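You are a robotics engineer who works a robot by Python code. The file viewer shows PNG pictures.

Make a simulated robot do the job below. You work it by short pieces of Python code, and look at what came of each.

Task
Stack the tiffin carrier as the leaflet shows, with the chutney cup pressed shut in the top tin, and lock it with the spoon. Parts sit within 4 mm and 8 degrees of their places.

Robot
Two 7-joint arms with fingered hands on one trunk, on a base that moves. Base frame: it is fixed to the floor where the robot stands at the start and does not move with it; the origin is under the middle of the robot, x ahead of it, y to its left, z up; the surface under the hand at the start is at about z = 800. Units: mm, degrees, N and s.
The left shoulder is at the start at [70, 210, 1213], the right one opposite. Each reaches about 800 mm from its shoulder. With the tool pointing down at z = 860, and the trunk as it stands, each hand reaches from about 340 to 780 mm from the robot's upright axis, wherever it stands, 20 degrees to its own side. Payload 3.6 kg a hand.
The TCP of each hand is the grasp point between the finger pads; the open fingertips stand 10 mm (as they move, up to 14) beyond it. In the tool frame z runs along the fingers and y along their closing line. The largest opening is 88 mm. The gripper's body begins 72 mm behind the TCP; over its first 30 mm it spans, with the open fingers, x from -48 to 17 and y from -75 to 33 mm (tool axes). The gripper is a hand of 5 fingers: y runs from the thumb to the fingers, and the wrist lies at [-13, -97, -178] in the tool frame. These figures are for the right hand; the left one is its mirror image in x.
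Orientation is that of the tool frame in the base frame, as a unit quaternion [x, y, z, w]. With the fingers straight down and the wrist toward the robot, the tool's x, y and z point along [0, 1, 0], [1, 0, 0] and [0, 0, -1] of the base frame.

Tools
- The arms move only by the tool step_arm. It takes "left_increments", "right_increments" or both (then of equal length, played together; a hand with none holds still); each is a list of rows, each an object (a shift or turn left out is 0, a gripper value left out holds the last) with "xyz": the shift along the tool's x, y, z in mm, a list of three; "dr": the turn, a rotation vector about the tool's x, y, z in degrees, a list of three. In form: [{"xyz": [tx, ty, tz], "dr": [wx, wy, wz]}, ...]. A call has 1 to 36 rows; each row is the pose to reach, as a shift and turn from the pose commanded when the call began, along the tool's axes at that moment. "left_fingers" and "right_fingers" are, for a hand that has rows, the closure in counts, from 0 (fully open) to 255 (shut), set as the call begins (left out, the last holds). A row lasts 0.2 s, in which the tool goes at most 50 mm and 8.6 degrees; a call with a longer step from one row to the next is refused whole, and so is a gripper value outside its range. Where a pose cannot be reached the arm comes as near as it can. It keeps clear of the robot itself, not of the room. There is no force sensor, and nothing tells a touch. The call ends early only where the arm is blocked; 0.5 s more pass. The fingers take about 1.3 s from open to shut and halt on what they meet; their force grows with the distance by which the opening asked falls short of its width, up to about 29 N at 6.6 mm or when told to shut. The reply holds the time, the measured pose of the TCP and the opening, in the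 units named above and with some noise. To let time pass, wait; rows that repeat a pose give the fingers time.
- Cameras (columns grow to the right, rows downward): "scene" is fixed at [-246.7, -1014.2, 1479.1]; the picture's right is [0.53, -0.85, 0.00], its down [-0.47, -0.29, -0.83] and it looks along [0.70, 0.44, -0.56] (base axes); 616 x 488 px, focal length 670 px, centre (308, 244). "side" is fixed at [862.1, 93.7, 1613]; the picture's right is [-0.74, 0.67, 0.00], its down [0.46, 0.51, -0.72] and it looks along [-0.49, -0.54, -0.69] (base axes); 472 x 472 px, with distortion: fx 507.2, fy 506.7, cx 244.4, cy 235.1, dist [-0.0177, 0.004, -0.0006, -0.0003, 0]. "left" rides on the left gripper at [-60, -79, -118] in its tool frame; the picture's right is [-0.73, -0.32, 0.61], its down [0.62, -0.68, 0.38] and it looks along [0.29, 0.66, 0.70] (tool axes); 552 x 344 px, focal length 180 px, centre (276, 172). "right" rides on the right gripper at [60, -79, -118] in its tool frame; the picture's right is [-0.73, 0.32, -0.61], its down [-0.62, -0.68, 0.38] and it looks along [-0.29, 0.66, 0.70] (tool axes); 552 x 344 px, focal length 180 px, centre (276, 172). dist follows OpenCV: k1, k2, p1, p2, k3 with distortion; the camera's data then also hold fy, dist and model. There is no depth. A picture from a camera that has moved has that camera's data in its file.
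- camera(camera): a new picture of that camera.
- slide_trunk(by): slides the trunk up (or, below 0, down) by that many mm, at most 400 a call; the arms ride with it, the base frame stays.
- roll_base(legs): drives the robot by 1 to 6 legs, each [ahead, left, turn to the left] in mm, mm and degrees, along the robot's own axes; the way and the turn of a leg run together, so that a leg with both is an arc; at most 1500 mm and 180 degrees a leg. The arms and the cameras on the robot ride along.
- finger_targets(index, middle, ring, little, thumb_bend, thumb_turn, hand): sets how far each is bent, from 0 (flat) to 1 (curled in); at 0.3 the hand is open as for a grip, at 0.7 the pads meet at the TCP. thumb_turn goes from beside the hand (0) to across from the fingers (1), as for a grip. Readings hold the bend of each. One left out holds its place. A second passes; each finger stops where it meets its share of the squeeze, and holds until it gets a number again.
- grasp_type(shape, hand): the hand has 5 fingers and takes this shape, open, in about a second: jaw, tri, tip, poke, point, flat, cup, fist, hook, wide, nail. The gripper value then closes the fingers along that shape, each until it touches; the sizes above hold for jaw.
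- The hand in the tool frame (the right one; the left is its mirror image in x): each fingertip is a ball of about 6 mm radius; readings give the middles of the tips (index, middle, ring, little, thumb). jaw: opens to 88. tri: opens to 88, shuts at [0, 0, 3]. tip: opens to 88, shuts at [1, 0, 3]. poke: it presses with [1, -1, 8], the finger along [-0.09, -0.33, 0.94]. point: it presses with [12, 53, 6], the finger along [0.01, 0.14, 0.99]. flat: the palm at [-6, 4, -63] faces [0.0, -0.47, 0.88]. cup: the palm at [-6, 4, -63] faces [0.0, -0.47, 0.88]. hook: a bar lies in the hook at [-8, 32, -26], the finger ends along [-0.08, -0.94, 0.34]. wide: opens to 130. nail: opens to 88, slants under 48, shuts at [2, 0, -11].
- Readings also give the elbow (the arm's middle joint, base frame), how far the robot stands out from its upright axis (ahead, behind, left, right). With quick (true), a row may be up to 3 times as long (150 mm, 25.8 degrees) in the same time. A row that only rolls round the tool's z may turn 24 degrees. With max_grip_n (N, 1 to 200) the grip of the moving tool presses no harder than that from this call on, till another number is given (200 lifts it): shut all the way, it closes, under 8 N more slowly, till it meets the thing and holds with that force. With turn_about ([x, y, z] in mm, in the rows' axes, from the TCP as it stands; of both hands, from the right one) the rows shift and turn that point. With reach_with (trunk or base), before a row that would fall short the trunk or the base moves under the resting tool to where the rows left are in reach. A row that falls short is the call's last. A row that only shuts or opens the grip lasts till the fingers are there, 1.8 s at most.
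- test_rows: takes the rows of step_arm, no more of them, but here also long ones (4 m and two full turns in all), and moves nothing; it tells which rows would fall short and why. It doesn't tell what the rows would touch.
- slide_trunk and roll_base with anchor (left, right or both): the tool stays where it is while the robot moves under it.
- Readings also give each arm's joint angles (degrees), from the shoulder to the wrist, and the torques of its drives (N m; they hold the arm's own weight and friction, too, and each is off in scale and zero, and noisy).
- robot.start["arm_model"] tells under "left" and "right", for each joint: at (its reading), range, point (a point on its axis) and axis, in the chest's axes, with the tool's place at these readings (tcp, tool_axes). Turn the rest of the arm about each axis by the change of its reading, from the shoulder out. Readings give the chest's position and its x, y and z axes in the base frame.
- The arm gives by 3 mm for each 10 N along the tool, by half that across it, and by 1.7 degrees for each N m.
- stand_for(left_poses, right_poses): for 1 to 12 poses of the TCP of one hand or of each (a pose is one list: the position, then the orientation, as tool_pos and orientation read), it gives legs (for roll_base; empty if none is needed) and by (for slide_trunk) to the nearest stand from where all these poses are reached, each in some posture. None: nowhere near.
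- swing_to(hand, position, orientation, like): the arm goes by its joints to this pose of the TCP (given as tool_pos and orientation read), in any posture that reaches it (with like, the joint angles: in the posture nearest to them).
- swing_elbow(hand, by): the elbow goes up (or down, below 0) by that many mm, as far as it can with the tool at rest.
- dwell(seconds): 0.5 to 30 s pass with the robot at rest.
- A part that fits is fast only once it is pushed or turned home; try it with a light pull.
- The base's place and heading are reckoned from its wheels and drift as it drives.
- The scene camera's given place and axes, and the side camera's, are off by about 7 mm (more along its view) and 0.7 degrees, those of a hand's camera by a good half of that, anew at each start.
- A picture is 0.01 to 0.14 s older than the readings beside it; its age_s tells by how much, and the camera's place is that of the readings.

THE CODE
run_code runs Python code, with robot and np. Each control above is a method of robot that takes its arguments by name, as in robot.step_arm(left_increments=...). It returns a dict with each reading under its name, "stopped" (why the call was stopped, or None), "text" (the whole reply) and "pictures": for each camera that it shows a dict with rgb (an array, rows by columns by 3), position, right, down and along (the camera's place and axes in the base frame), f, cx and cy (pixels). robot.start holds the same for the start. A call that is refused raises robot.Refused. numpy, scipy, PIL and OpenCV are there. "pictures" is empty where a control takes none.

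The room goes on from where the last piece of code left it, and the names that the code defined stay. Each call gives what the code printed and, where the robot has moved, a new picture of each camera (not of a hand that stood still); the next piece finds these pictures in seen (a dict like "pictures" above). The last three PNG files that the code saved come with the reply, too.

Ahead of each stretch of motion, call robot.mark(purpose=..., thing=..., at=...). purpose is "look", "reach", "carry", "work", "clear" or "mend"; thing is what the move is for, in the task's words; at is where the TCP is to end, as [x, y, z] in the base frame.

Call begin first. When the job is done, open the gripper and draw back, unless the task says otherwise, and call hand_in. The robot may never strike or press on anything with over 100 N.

Request:
begin()

```text
The code runs in /workdir/runs/start0.
time: 0.0
left_tool_pos: [463.8, -34.4, 1079.8]
left_orientation: [0.707, 0.707, 0.0, -0.001]
left_finger_gap: 87.8
left_shape: jaw
left_bend: [0.3, 0.3, 0.3, 0.3, 0.3, 0.97]
left_fingertips: [[-4.8, 49.8, 1.0], [9.2, 50.0, 2.4], [22.4, 49.3, -0.5], [36.2, 47.1, -16.0], [0.3, -49.8, 0.7]]
left_joint angles: [112.0, 15.5, -102.8, 113.5, 69.8, -80.9, 101.2]
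left_joint torques: [12.42, 1.06, 5.54, -2.23, -0.55, -0.17, 0.22]
left_elbow: [353.6, 264.9, 1322.7]
right_tool_pos: [359.0, -441.3, 1134.6]
right_orientation: [0.707, 0.707, 0.0, -0.001]
right_finger_gap: 87.8
right_shape: jaw
right_bend: [0.3, 0.3, 0.3, 0.3, 0.3, 0.97]
right_fingertips: [[4.9, 48.9, 1.9], [-8.7, 49.8, 2.9], [-23.0, 50.2, -0.5], [-36.4, 47.8, -15.3], [-0.6, -50.1, 1.4]]
right_joint angles: [-63.4, 71.0, 91.2, 126.0, 87.6, -80.9, 17.2]
right_joint torques: [1.92, 4.72, 5.1, -0.24, -0.07, 0.5, -0.03]
right_elbow: [6.4, -508.9, 1182.3]
trunk travel left (down, up): [-749.0, 191.0]
robot x, y, heading: [-2.1, 0.6, -0.0]
stands out: [527.0, 267.0, 323.0, 570.0]
chest position: [2.7, -2.2, 1213.5]
chest axes: [[1.0, 0.0, -0.0019], [0.0, 1.0, 0.0016], [0.0019, -0.0016, 1.0]]
at 0 s; pictures: scene, right, left, side
```

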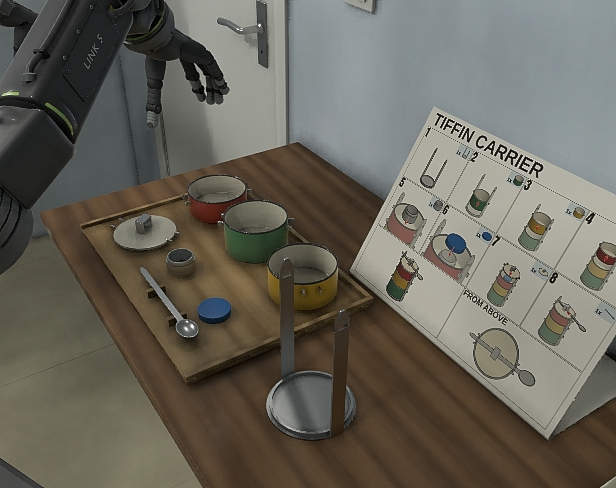

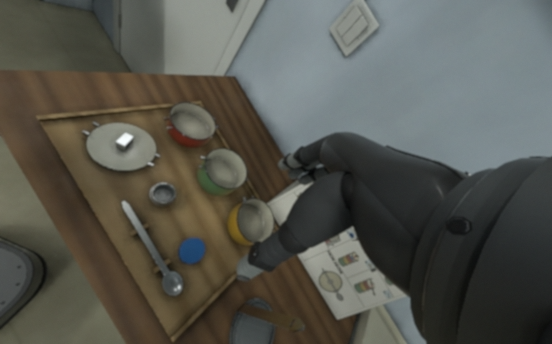

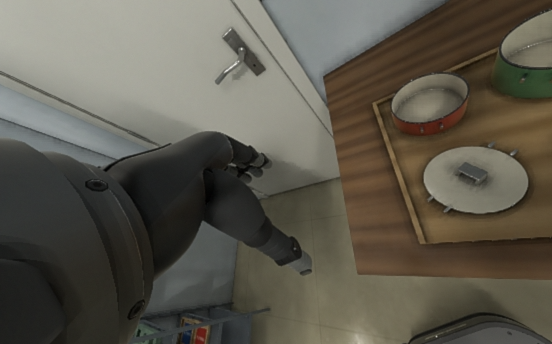

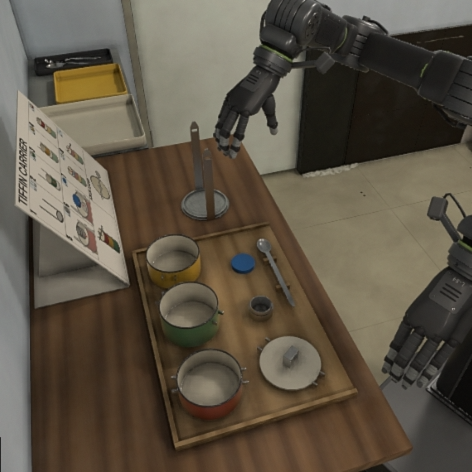

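```python
from PIL import Image
import numpy as np, cv2
S=robot.start
print(S.keys())
P=S['pictures']
for k,v in P.items():
    print(k,{a:(b if a!='rgb' else b.shape) for a,b in v.items()})
def crop(img,box,s,name):
    im=Image.fromarray(img).crop(box); im=im.resize((int(im.width*s),int(im.height*s)),Image.LANCZOS); im.save(name)
crop(P['scene']['rgb'],(340,95,616,445),4,'a.png')
crop(P['scene']['rgb'],(70,160,380,450),4,'b.png')
crop(P['side']['rgb'],(120,110,370,450),4,'c.png')
print(S['arm_model'])
```

```text
dict_keys(['stopped', 'text', 'time', 'left_tool_pos', 'left_orientation', 'left_finger_gap', 'left_shape', 'left_bend', 'left_fingertips', 'left_joint angles', 'left_joint torques', 'left_elbow', 'right_tool_pos', 'right_orientation', 'right_finger_gap', 'right_shape', 'right_bend', 'right_fingertips', 'right_joint angles', 'right_joint torques', 'right_elbow', 'trunk travel left (down, up)', 'robot x, y, heading', 'stands out', 'chest position', 'chest axes', 'pictures', 'arm_model'])
scene {'position': array([ -246.7, -1014.2,  1479.1]), 'right': array([ 0.5279, -0.8493,  0.    ]), 'down': array([-0.4744, -0.2949, -0.8295]), 'along': array([ 0.7045,  0.4379, -0.5586]), 'f': 670.4, 'cx': 308.0, 'cy': 244.0, 'age_s': 0.026, 'rgb': (488, 616, 3)}
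right {'position': array([ 279. , -381.3, 1253.6]), 'right': array([ 0.3239, -0.7267,  0.6059]), 'down': array([-0.6813, -0.6235, -0.3835]), 'along': array([ 0.6564, -0.2886, -0.697 ]), 'f': 180.5, 'cx': 276.0, 'cy': 172.0, 'age_s': 0.03, 'rgb': (344, 552, 3)}
left {'position': array([ 385.2,  -96.9, 1196.3]), 'right': array([-0.322 , -0.7251, -0.6087]), 'down': array([-0.6821,  0.6236, -0.3821]), 'along': array([ 0.6566,  0.2922, -0.6953]), 'f': 180.5, 'cx': 276.0, 'cy': 172.0, 'age_s': 0.044, 'rgb': (344, 552, 3)}
side {'position': array([ 862.1,   93.7, 1613. ]), 'right': array([-0.7406,  0.6719,  0.    ]), 'down': array([ 0.4645,  0.5121, -0.7225]), 'along': array([-0.4854, -0.5351, -0.6914]), 'f': 507.2, 'cx': 244.4, 'cy': 235.1, 'fy': 506.7, 'dist': array([-0.0177,  0.004 , -0.0006, -0.0003,  0.    ]), 'model': 'radial', 'age_s': 0.055, 'rgb': (472, 472, 3)}
{'left': {'at': [111.99, 15.55, -102.77, 113.46, 69.76, -80.85, 101.2], 'range': [[-66.0, 170.0], [-23.0, 147.0], [-147.0, 147.0], [2.0, 144.0], [-164.0, 164.0], [-81.0, 81.0], [-172.0, 172.0]], 'point': [[67.7, 144.3, 0.0], [67.7, 212.3, -0.1], [149.9, 237.0, 33.2], [351.0, 267.3, 107.9], [373.3, 173.3, 94.0], [362.1, -18.6, 46.4], [395.3, -18.7, 2.6]], 'axis': [[0.0, -1.0, 0.0016], [-0.3762, 0.0015, 0.9265], [-0.8926, -0.2686, -0.362], [0.3121, 0.2114, -0.9262], [0.0568, 0.969, 0.2403], [-0.7818, 0.1929, -0.5929], [-0.604, 0.0018, 0.797]], 'slides': [False, False, False, False, False, False, False], 'tcp': [459.4, -31.6, -131.1], 'tool_axes': [[0.0, 1.0, -0.0023], [1.0, 0.0, 0.0027], [0.0027, -0.0023, -1.0]]}, 'right': {'at': [-63.45, 71.02, 91.19, 126.0, 87.6, -80.93, 17.22], 'range': [[-66.0, 170.0], [-23.0, 147.0], [-147.0, 147.0], [2.0, 144.0], [-164.0, 164.0], [-81.0, 81.0], [-172.0, 172.0]], 'point': [[67.7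, -140.4, 0.5], [67.7, -208.3, 0.6], [41.0, -295.4, -12.7], [2.9, -507.9, -30.8], [89.3, -508.4, 14.7], [257.0, -450.3, 102.6], [290.2, -450.4, 58.7]], 'axis': [[0.0, -1.0, 0.0016], [-0.4487, 0.0015, 0.8937], [-0.2906, -0.9459, -0.1444], [-0.4662, 0.0082, 0.8846], [0.8468, 0.2935, 0.4435], [0.2363, -0.9547, 0.1806], [0.604, -0.0013, -0.797]], 'slides': [False, False, False, False, False, False, False], 'tcp': [354.3, -438.0, -75.0], 'tool_axes': [[-0.0004, 1.0, -0.0019], [1.0, 0.0004, 0.0027], [0.0027, -0.0019, -1.0]]}}
at 0 s; pictures: a.png, b.png, c.png
```

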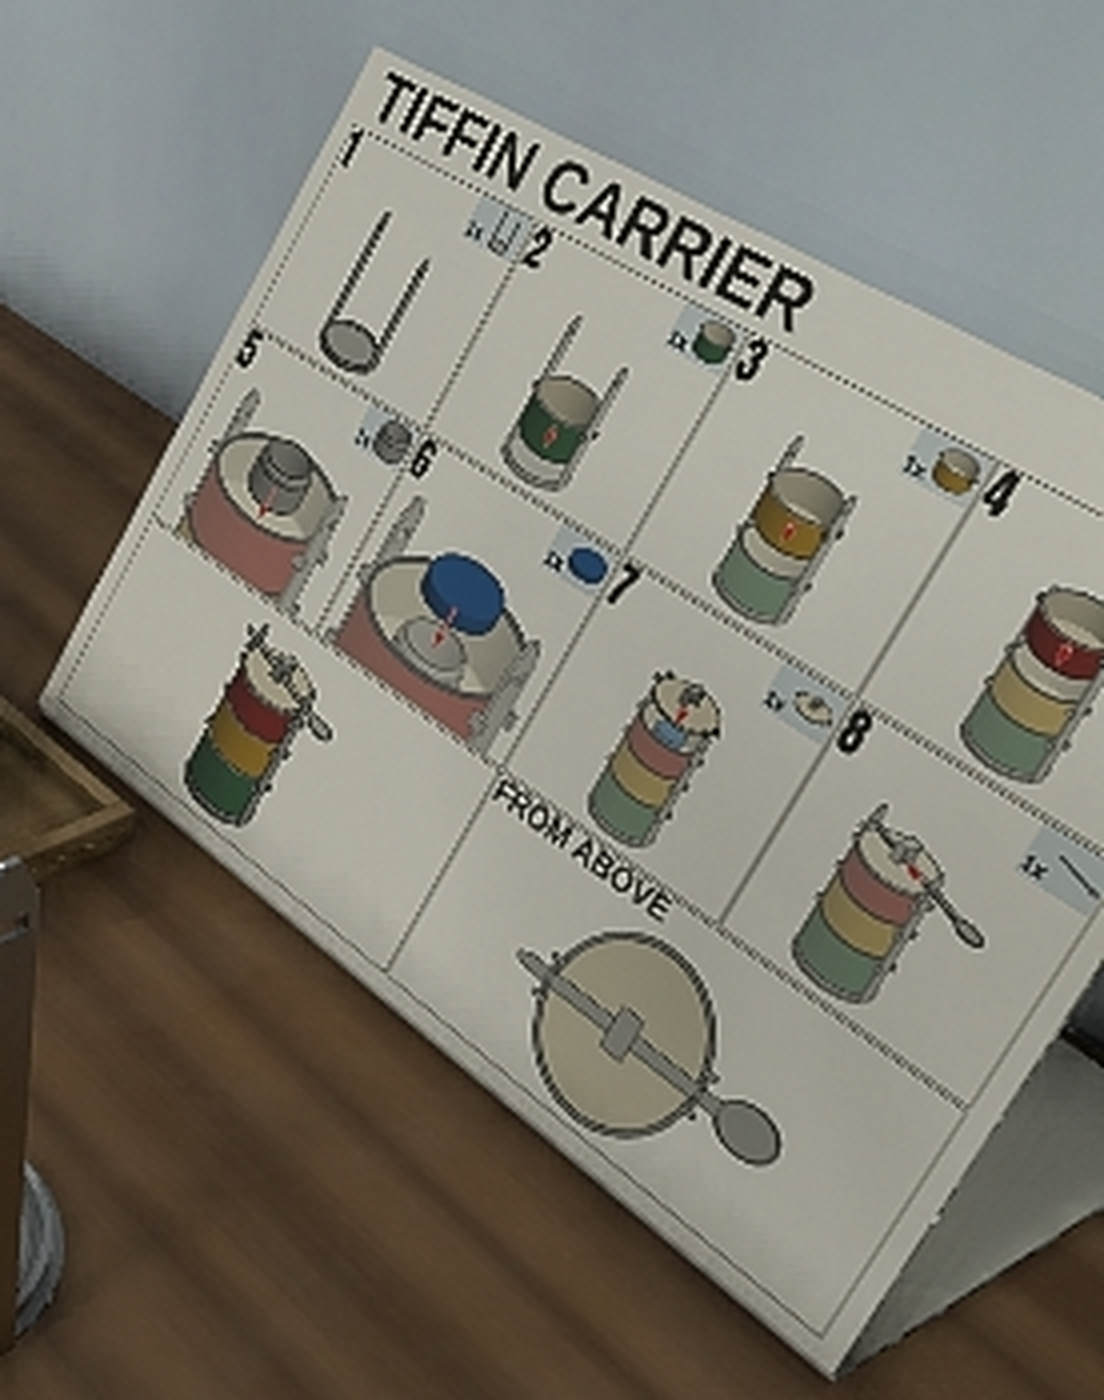

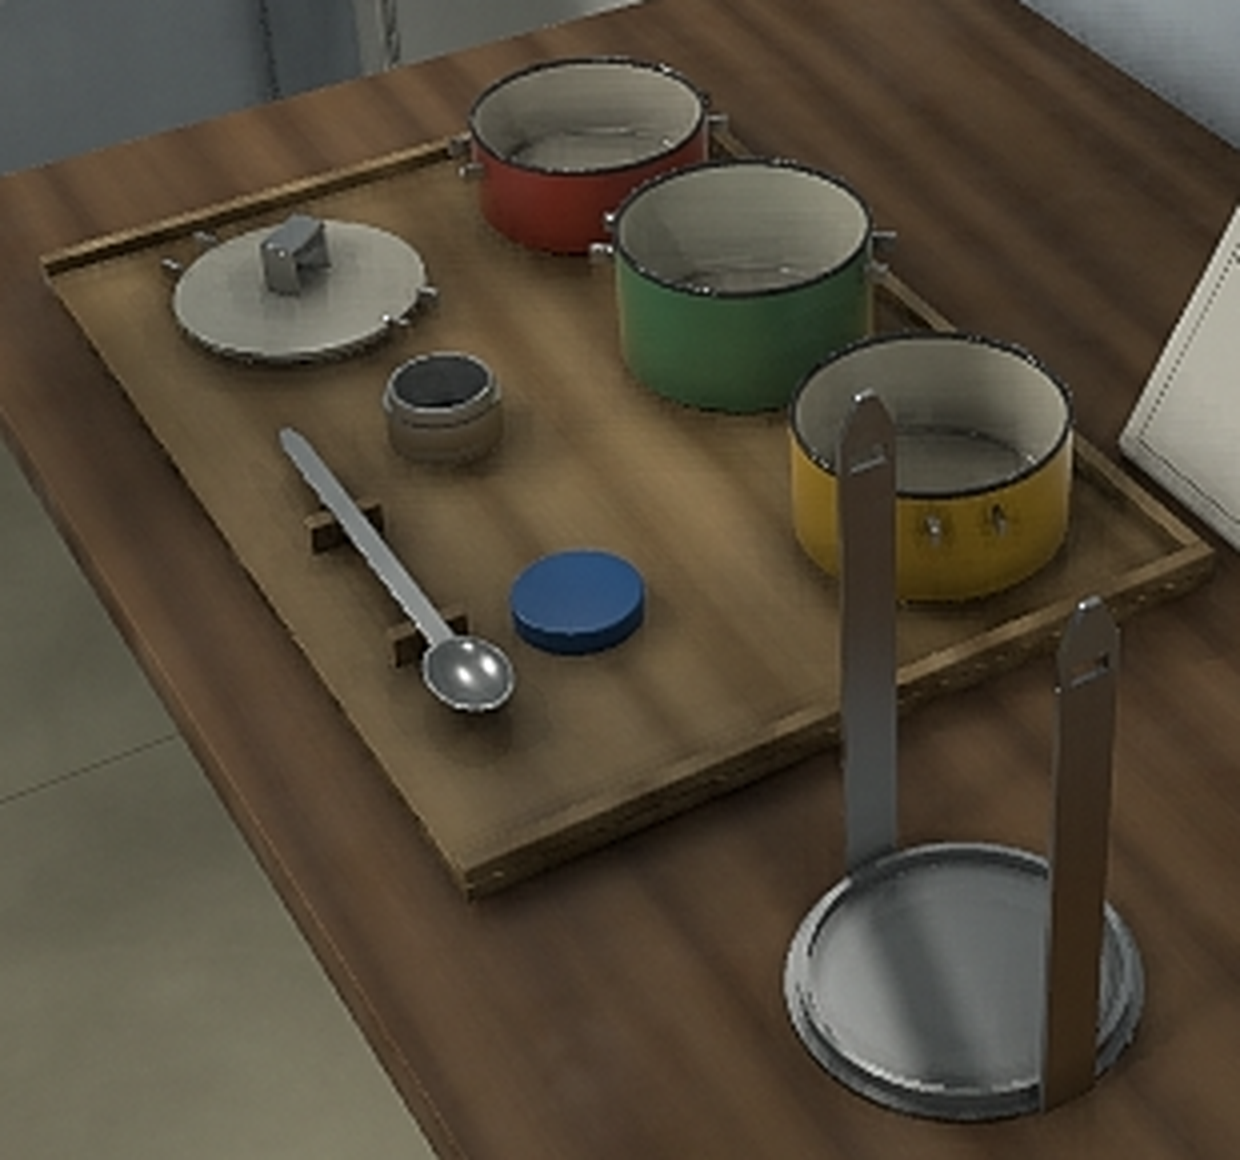

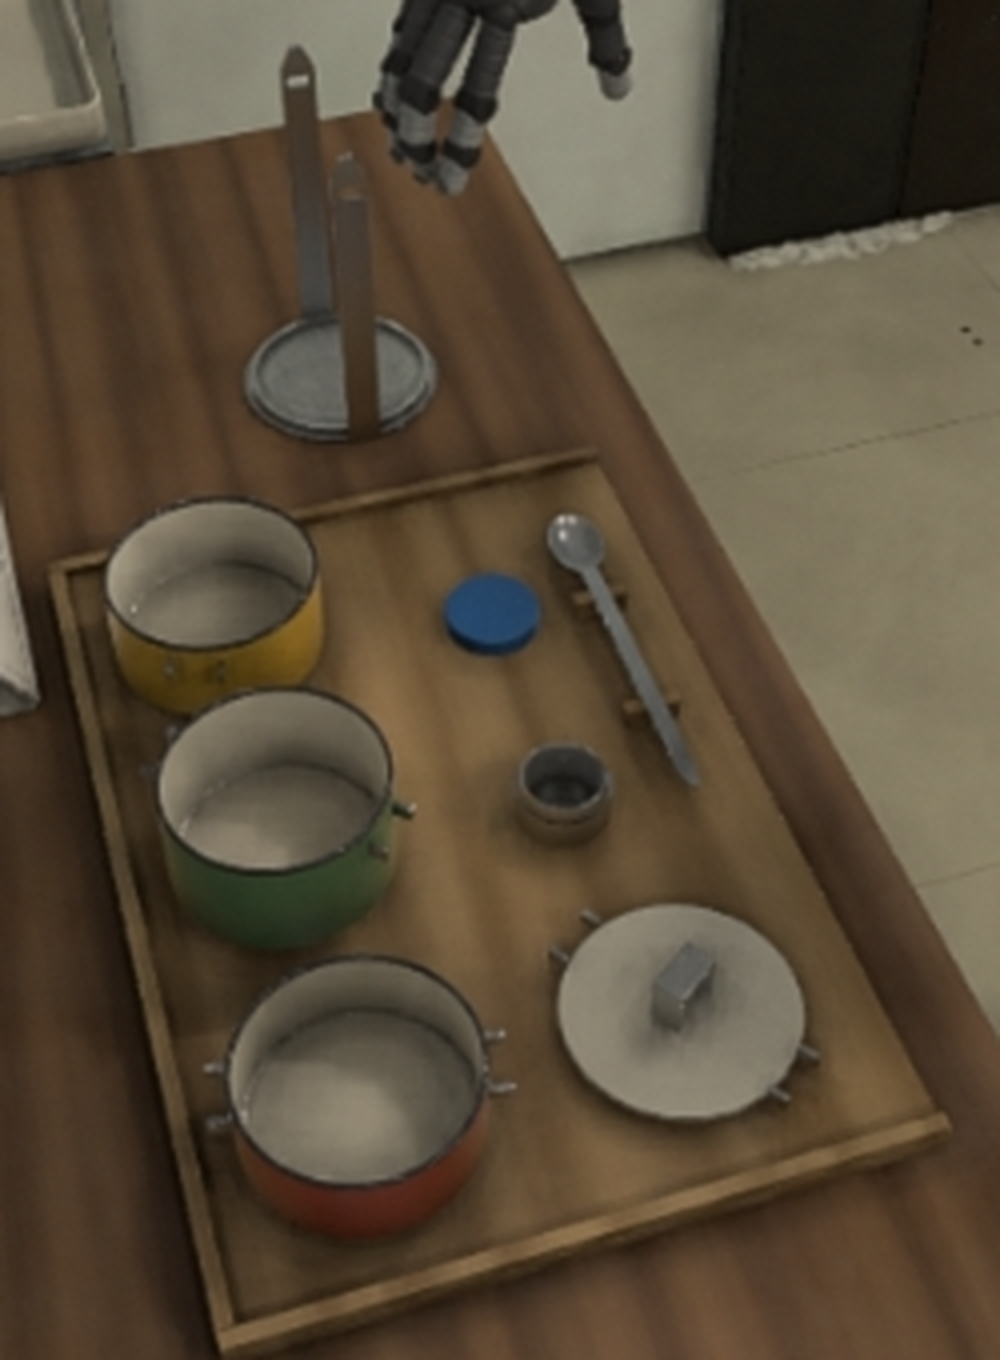

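```python
def avg(cam,n=10):
    ims=[]
    for i in range(n):
        r=robot.camera(camera=cam)
        p=r['pictures'][cam]
        ims.append(p['rgb'].astype(float))
    q=dict(p); q['rgb']=np.clip(np.mean(ims,0),0,255).astype(np.uint8); q['f32']=np.mean(ims,0)
    return q
A={c:avg(c,12) for c in ['scene','side','left','right']}
print(robot.camera(camera='scene')['text'][:400])
for c in A: print(c,A[c]['position'],A[c]['along'])
# rectify leaflet
src=np.float32([[434,106.5],[616+28,106.5+ (616+28-434)*0.46],[548,440],[350,272]])
crop(A['scene']['rgb'],(370,180,520,320),8,'a.png')
crop(A['scene']['rgb'],(450,250,616,410),7,'b.png')
crop(A['side']['rgb'],(0,85,140,300),6,'c.png')
```

```text
taken
scene [ -246.7 -1014.2  1479.1] [ 0.7045  0.4379 -0.5586]
side [ 862.1   93.7 1613. ] [-0.4854 -0.5351 -0.6914]
left [ 385.2  -96.9 1196.3] [ 0.6566  0.2922 -0.6953]
right [ 279.  -381.3 1253.6] [ 0.6564 -0.2886 -0.697 ]
at 0 s; pictures: a.png, b.png, c.png
```

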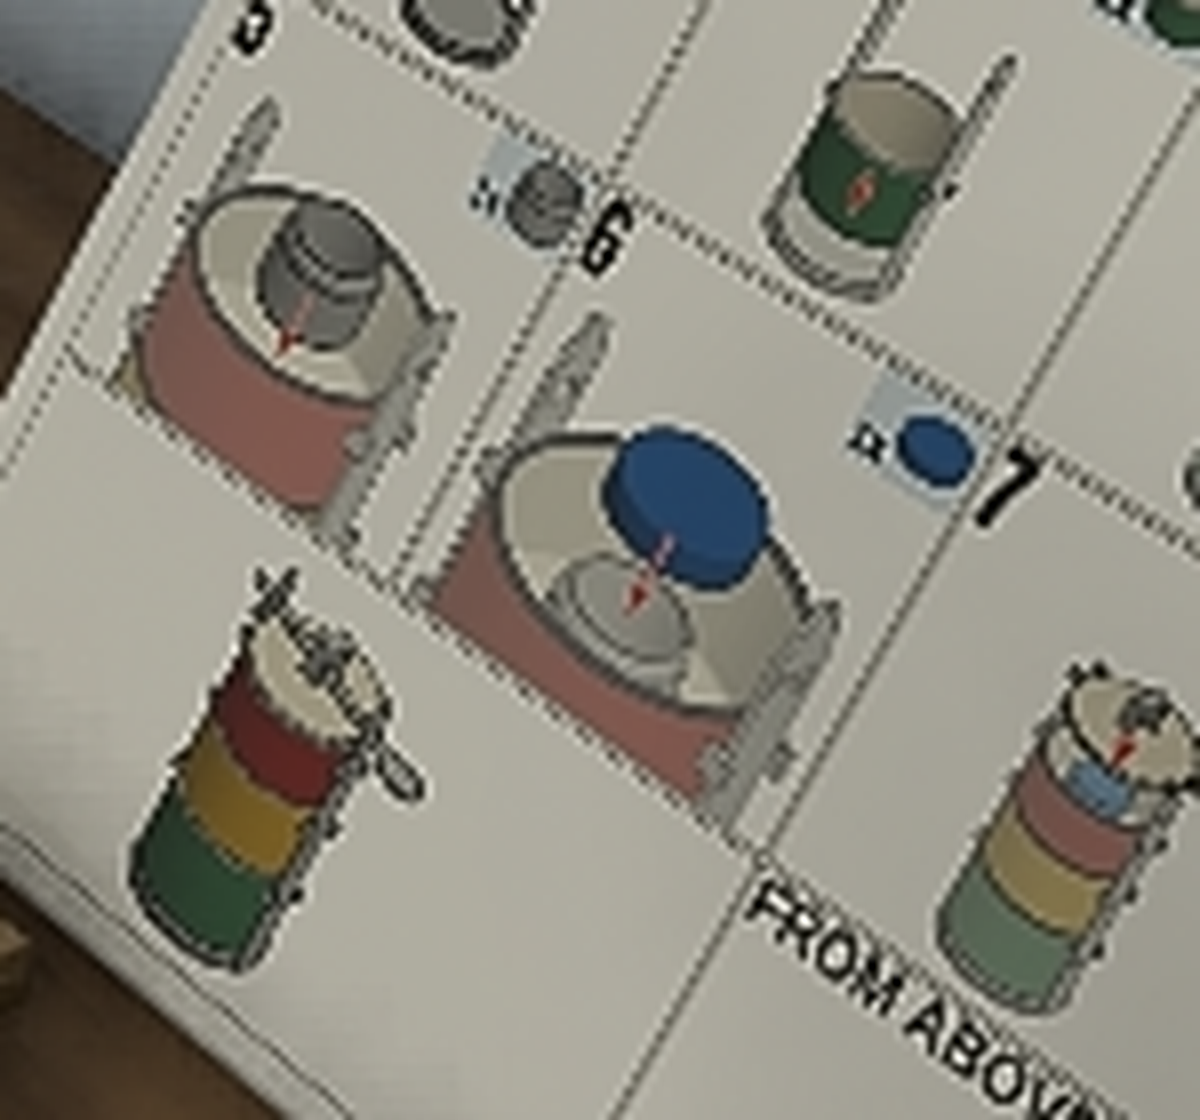

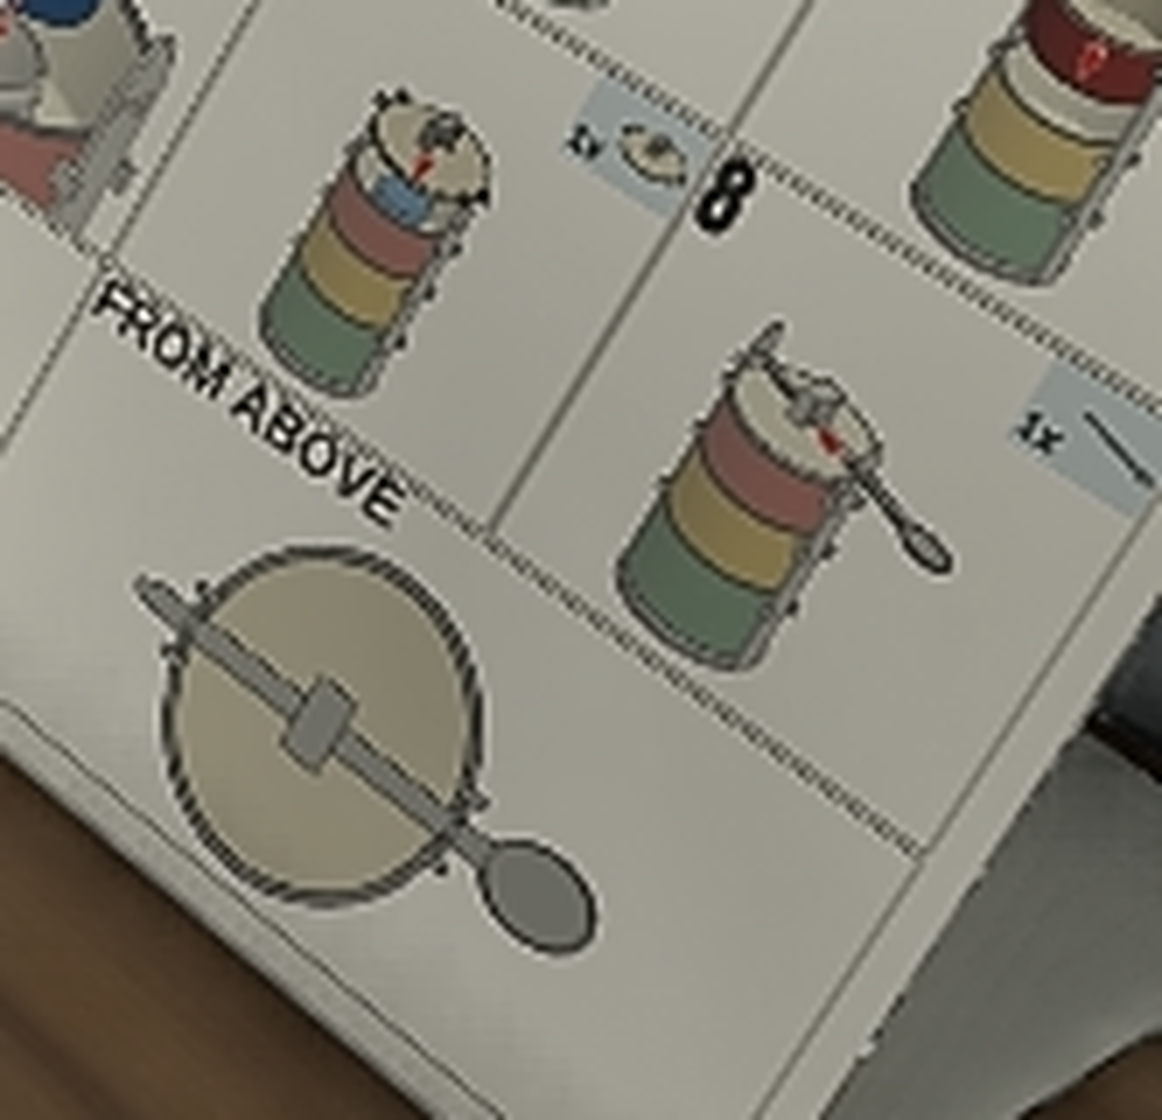

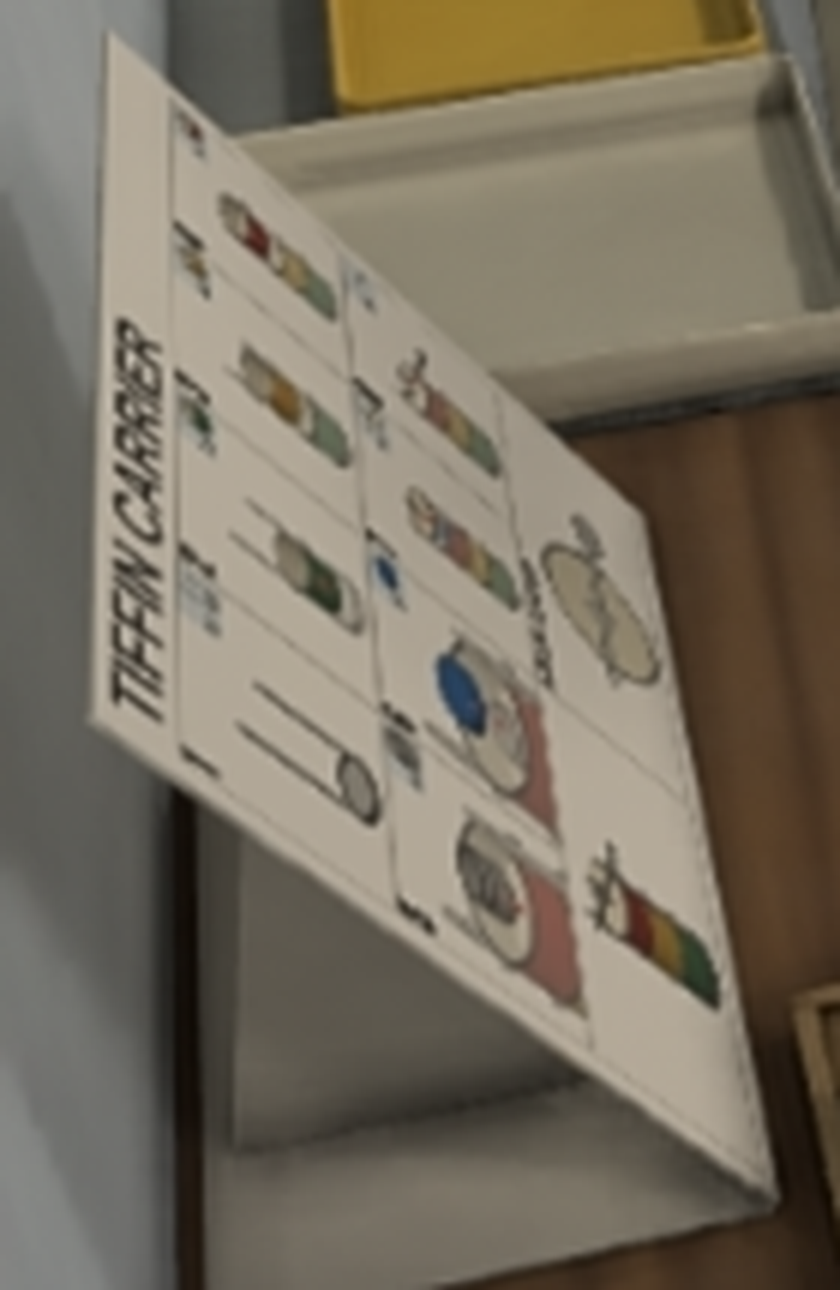

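```python
from PIL import ImageDraw
from scipy.spatial.transform import Rotation as Rot
from scipy.optimize import least_squares
def camR(c): return np.array([c['right'],c['down'],c['along']],float)
def proj(c,X):
    X=np.atleast_2d(np.array(X,float)); q=(X-c['position'])@camR(c).T
    x=q[:,0]/q[:,2]; y=q[:,1]/q[:,2]
    if 'dist' in c:
        k1,k2,p1,p2,k3=c['dist']; r2=x*x+y*y; g=1+k1*r2+k2*r2**2+k3*r2**3
        x,y=x*g+2*p1*x*y+p2*(r2+2*x*x), y*g+p1*(r2+2*y*y)+2*p2*x*y
    return np.stack([c['f']*x+c['cx'],c.get('fy',c['f'])*y+c['cy']],1)
def ray(c,uv):
    x=(uv[0]-c['cx'])/c['f']; y=(uv[1]-c['cy'])/c.get('fy',c['f'])
    if 'dist' in c:
        k1,k2,p1,p2,k3=c['dist']; x0,y0=x,y
        for i in range(8):
            r2=x*x+y*y; g=1+k1*r2+k2*r2**2+k3*r2**3
            x,y=(x0-2*p1*x*y-p2*(r2+2*x*x))/g,(y0-p1*(r2+2*y*y)-2*p2*x*y)/g
    d=np.array([x,y,1])@camR(c); return d/np.linalg.norm(d)
def onz(c,uv,z):
    d=ray(c,uv); return c['position']+d*(z-c['position'][2])/d[2]
def tri(obs):
    Aa=np.zeros((3,3));b=np.zeros(3)
    for c,uv in obs:
        d=ray(c,uv);M=np.eye(3)-np.outer(d,d);Aa+=M;b+=M@c['position']
    X=np.linalg.solve(Aa,b)
    return X,[np.round(proj(c,X)[0]-uv,1) for c,uv in obs]
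# pixel coords: continuous, (0,0)= corner of the first pixel
def zoom(c,box,s,name,pts=None,lines=None,grid=10,gam=1.0):
    img=c['rgb'] if isinstance(c,dict) else c
    if gam!=1.0: img=(255*(img/255.)**gam).astype(np.uint8)
    im=Image.fromarray(img).crop(box); im=im.resize((int(im.width*s),int(im.height*s)),Image.BICUBIC)
    d=ImageDraw.Draw(im)
    if grid:
        for x in range((box[0]//grid+1)*grid,box[2],grid):
            d.line([((x-box[0])*s,0),((x-box[0])*s,8)],fill=(255,255,0)); d.text(((x-box[0])*s+2,8),str(x),fill=(255,255,0))
            for y in range((box[1]//grid+1)*grid,box[3],grid):
                X=(x-box[0])*s;Y=(y-box[1])*s; d.point([(X,Y),(X+1,Y),(X-1,Y),(X,Y+1),(X,Y-1)],fill=(0,255,255))
        for y in range((box[1]//grid+1)*grid,box[3],grid):
            d.line([(0,(y-box[1])*s),(8,(y-box[1])*s)],fill=(255,255,0)); d.text((10,(y-box[1])*s-5),str(y),fill=(255,255,0))
    if pts is not None:
        for p in pts:
            X=(p[0]-box[0])*s;Y=(p[1]-box[1])*s; d.ellipse([X-2,Y-2,X+2,Y+2],outline=(255,0,255))
    if lines is not None:
        for L in lines:
            d.line([((p[0]-box[0])*s,(p[1]-box[1])*s) for p in L],fill=(255,0,255),width=1)
    if name: im.save(name)
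    return im
zoom(A['scene'],(255,245,375,445),7,'a.png',gam=0.8)
zoom(A['side'],(170,110,250,230),11,'b.png',gam=0.8)
zoom(A['scene'],(70,165,310,300),6,'c.png',gam=0.8)
```

```text
at 0 s; pictures: a.png, b.png, c.png
```

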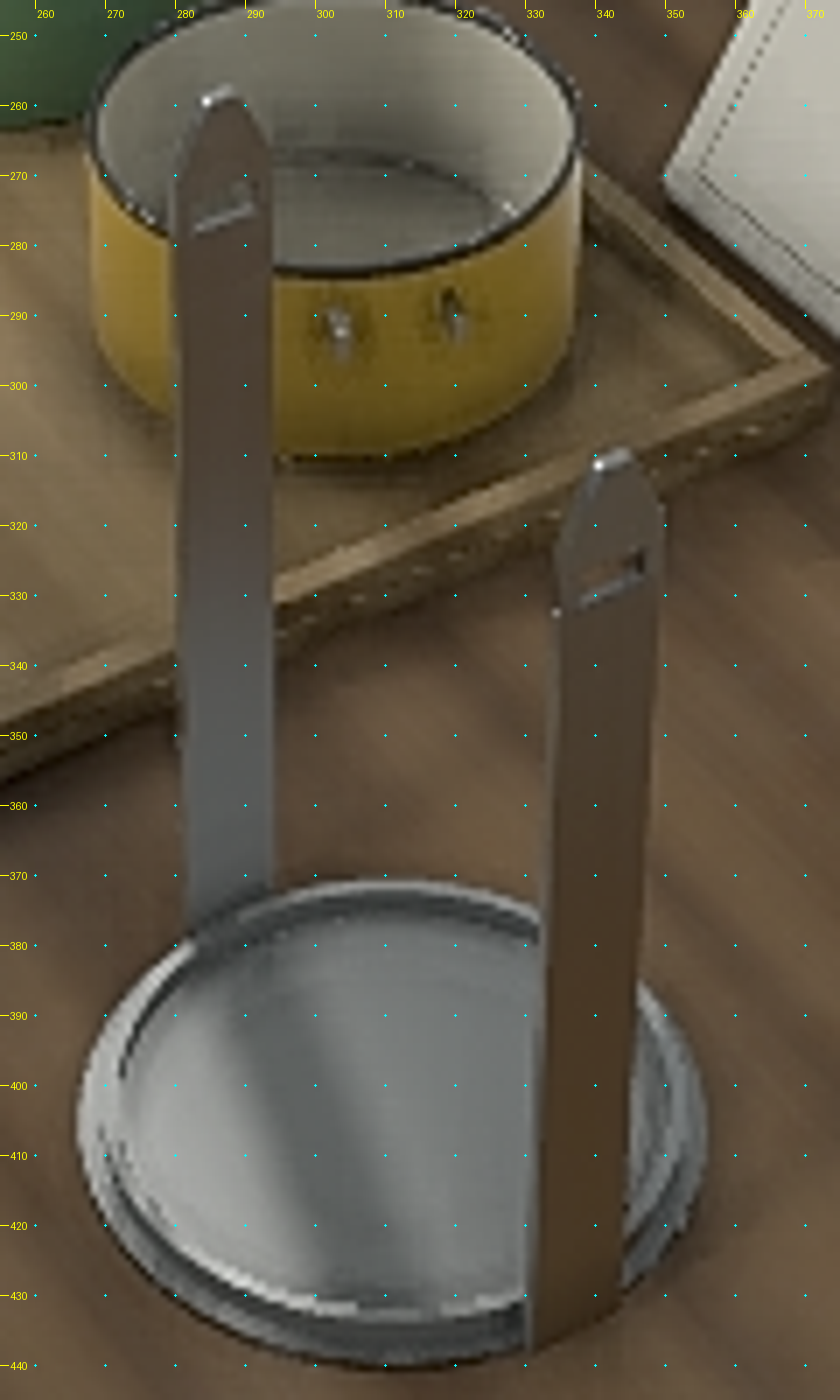

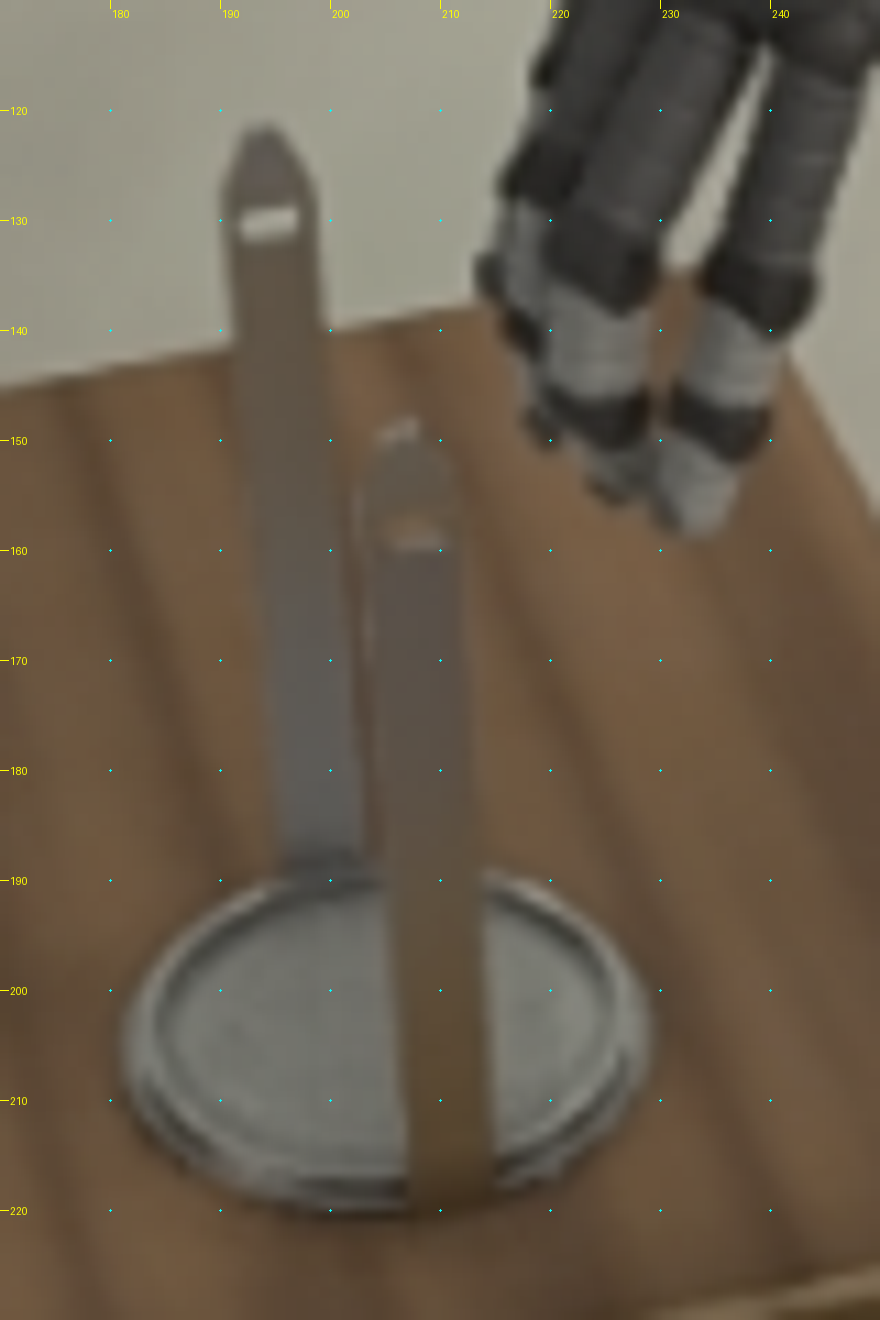

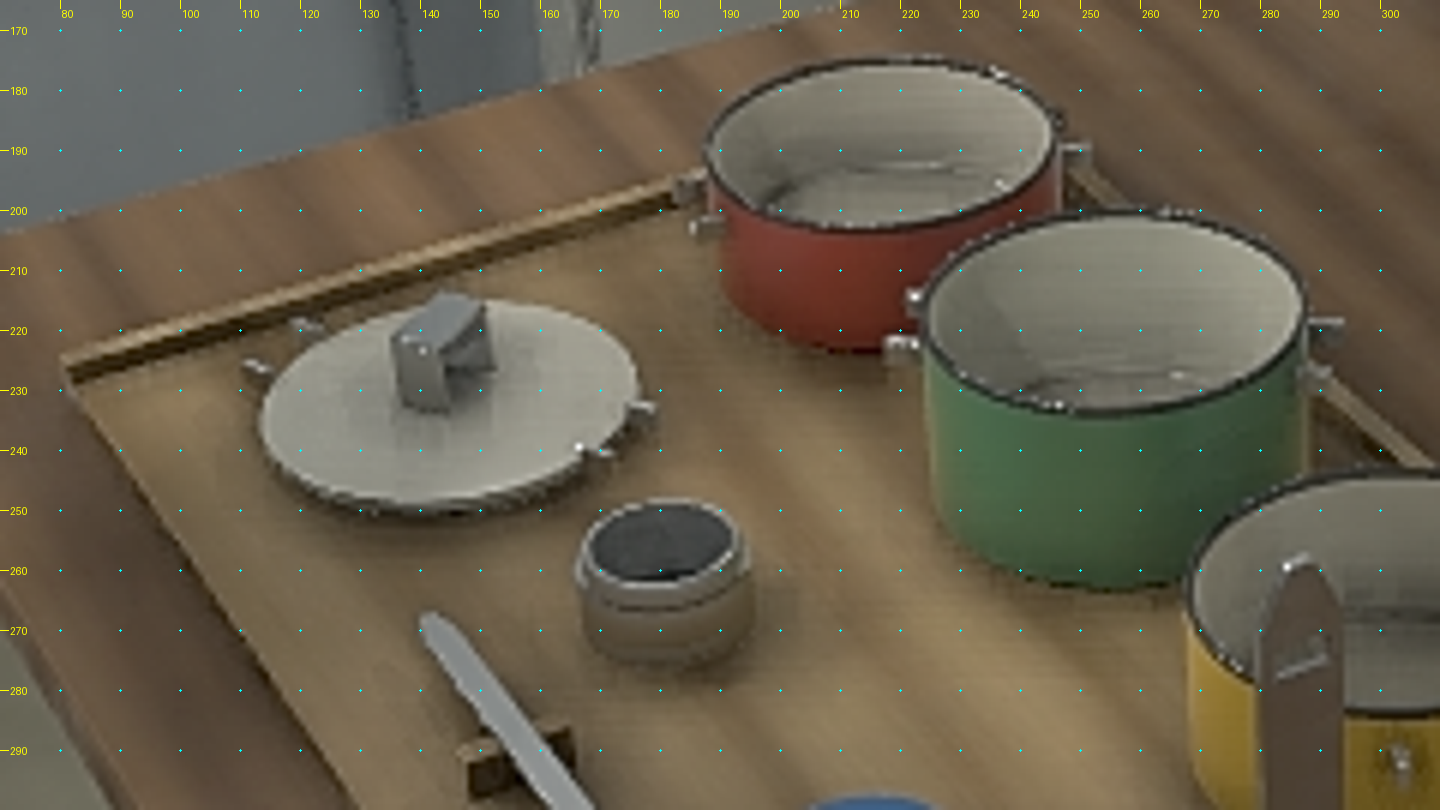

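```python
zoom(A['side'],(125,215,305,335),8,'a.png',gam=0.8)
zoom(A['side'],(150,320,365,455),7,'b.png',gam=0.8)
zoom(A['scene'],(130,260,250,390),9,'c.png',gam=0.8)
```

```text
at 0 s; pictures: a.png, b.png, c.png
```

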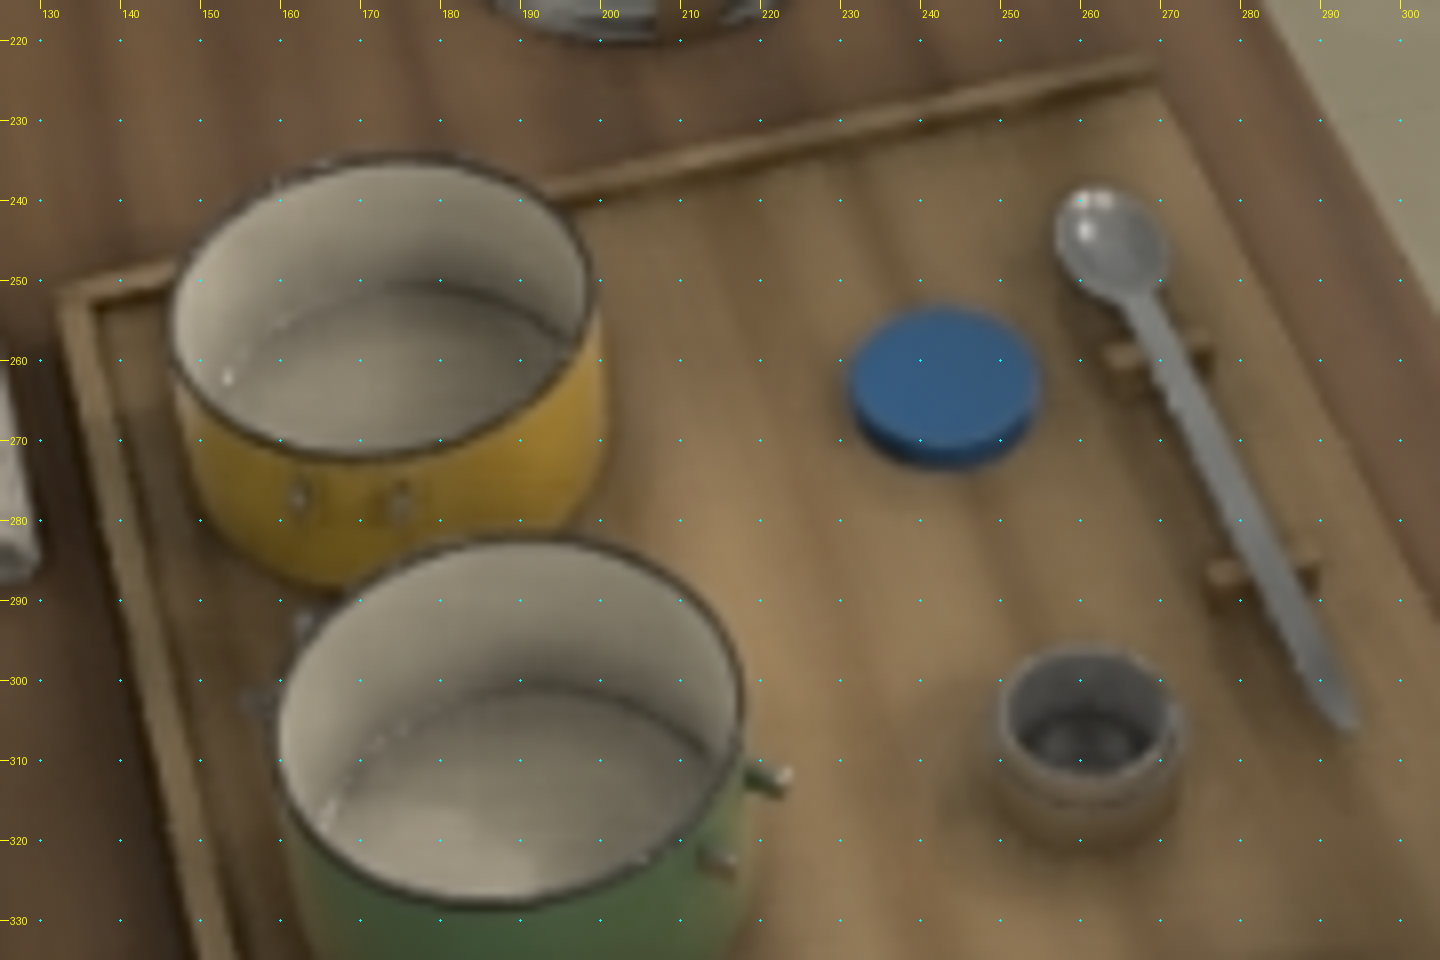

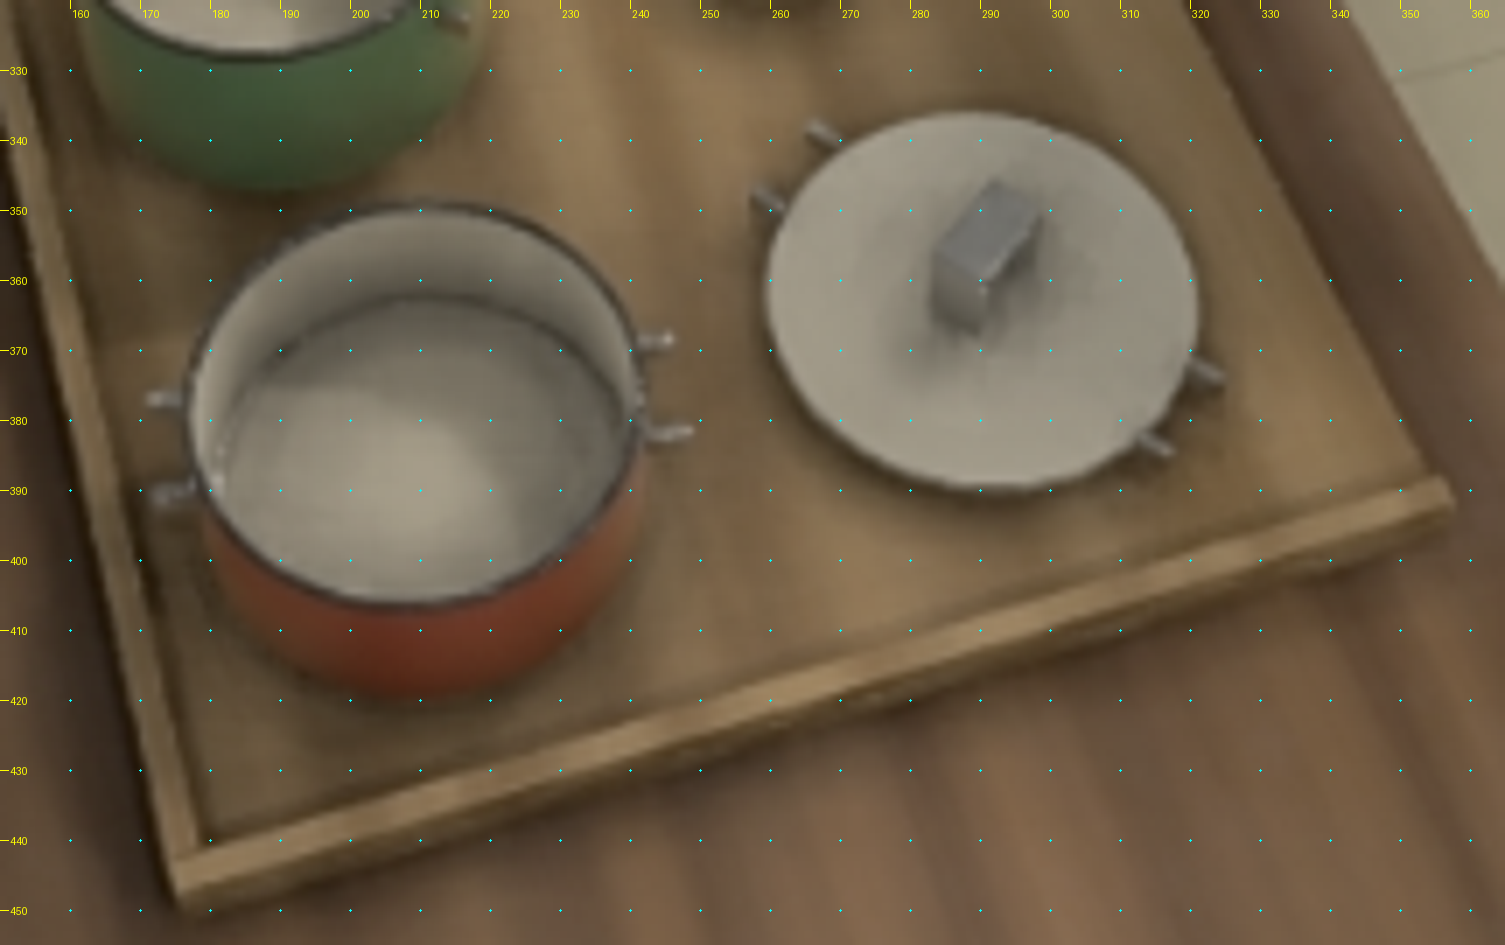

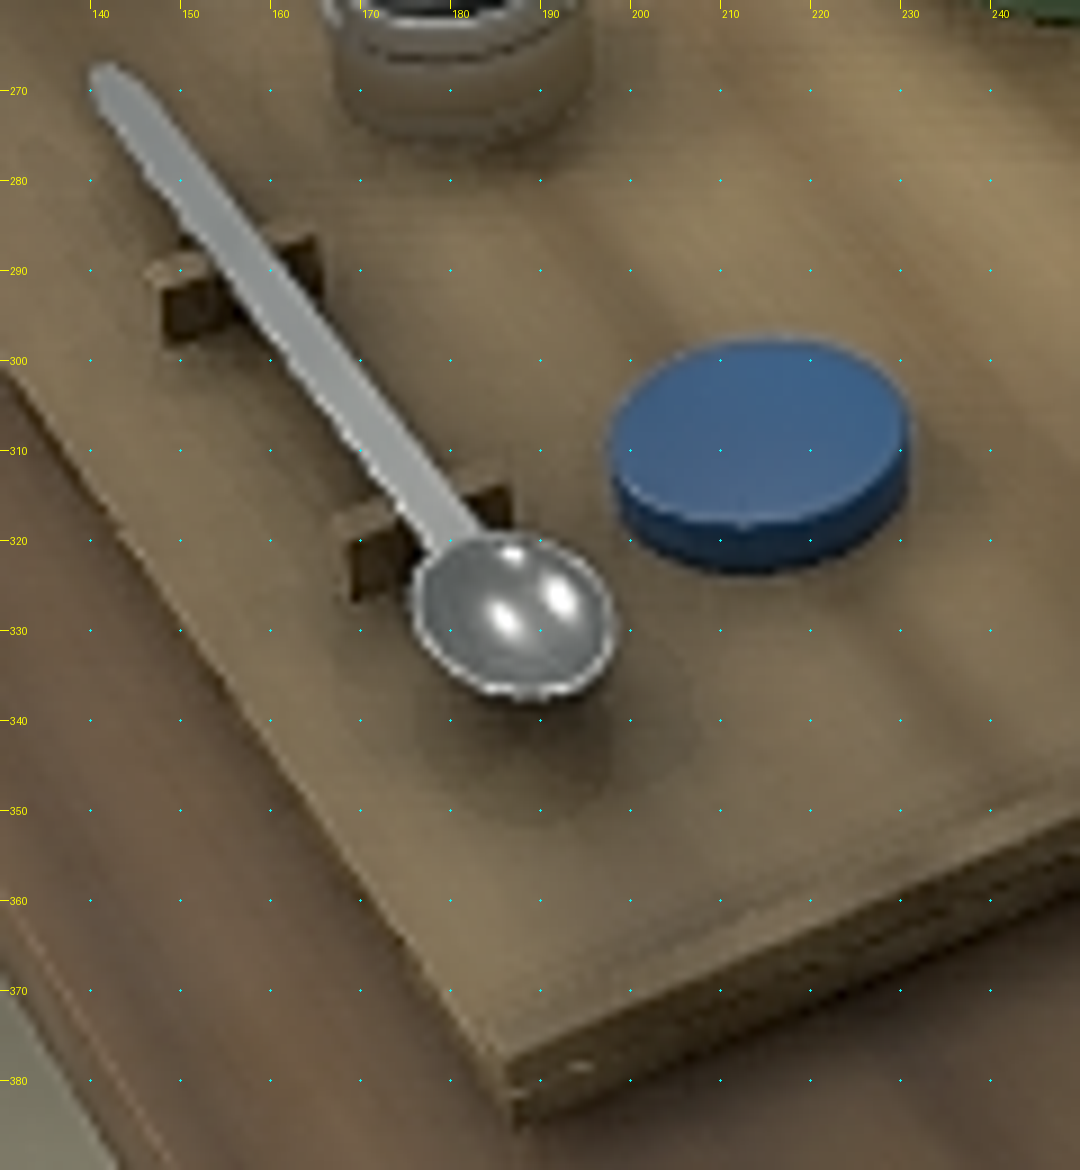

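```python
zoom(A['right'],(25,85,305,344),5,'a.png',gam=0.8)
zoom(A['left'],(340,10,552,290),5,'b.png',gam=0.8)
def toolR(q): return Rot.from_quat(q).as_matrix()
tipsw={}
for h in ['left','right']:
    tipsw[h]=np.array(S[h+'_tool_pos'])+np.array(S[h+'_fingertips'])@toolR(S[h+'_orientation']).T
im1=zoom(A['scene'],(135,60,245,140),6,None,pts=proj(A['scene'],tipsw['left']),gam=0.7)
im2=zoom(A['side'],(205,100,295,170),7,None,pts=proj(A['side'],tipsw['right']),gam=0.7)
im3=zoom(A['side'],(372,330,472,410),7,None,pts=proj(A['side'],tipsw['left']),gam=0.7)
def sheet(ims,name,cols=2):
    w=max(i.width for i in ims);h=max(i.height for i in ims);rows=(len(ims)+cols-1)//cols
    o=Image.new('RGB',(w*cols,h*rows))
    for k,i in enumerate(ims): o.paste(i,((k%cols)*w,(k//cols)*h))
    o.save(name)
sheet([im1,im2,im3],'c.png')
```

```text
at 0 s; pictures: a.png, b.png, c.png
```

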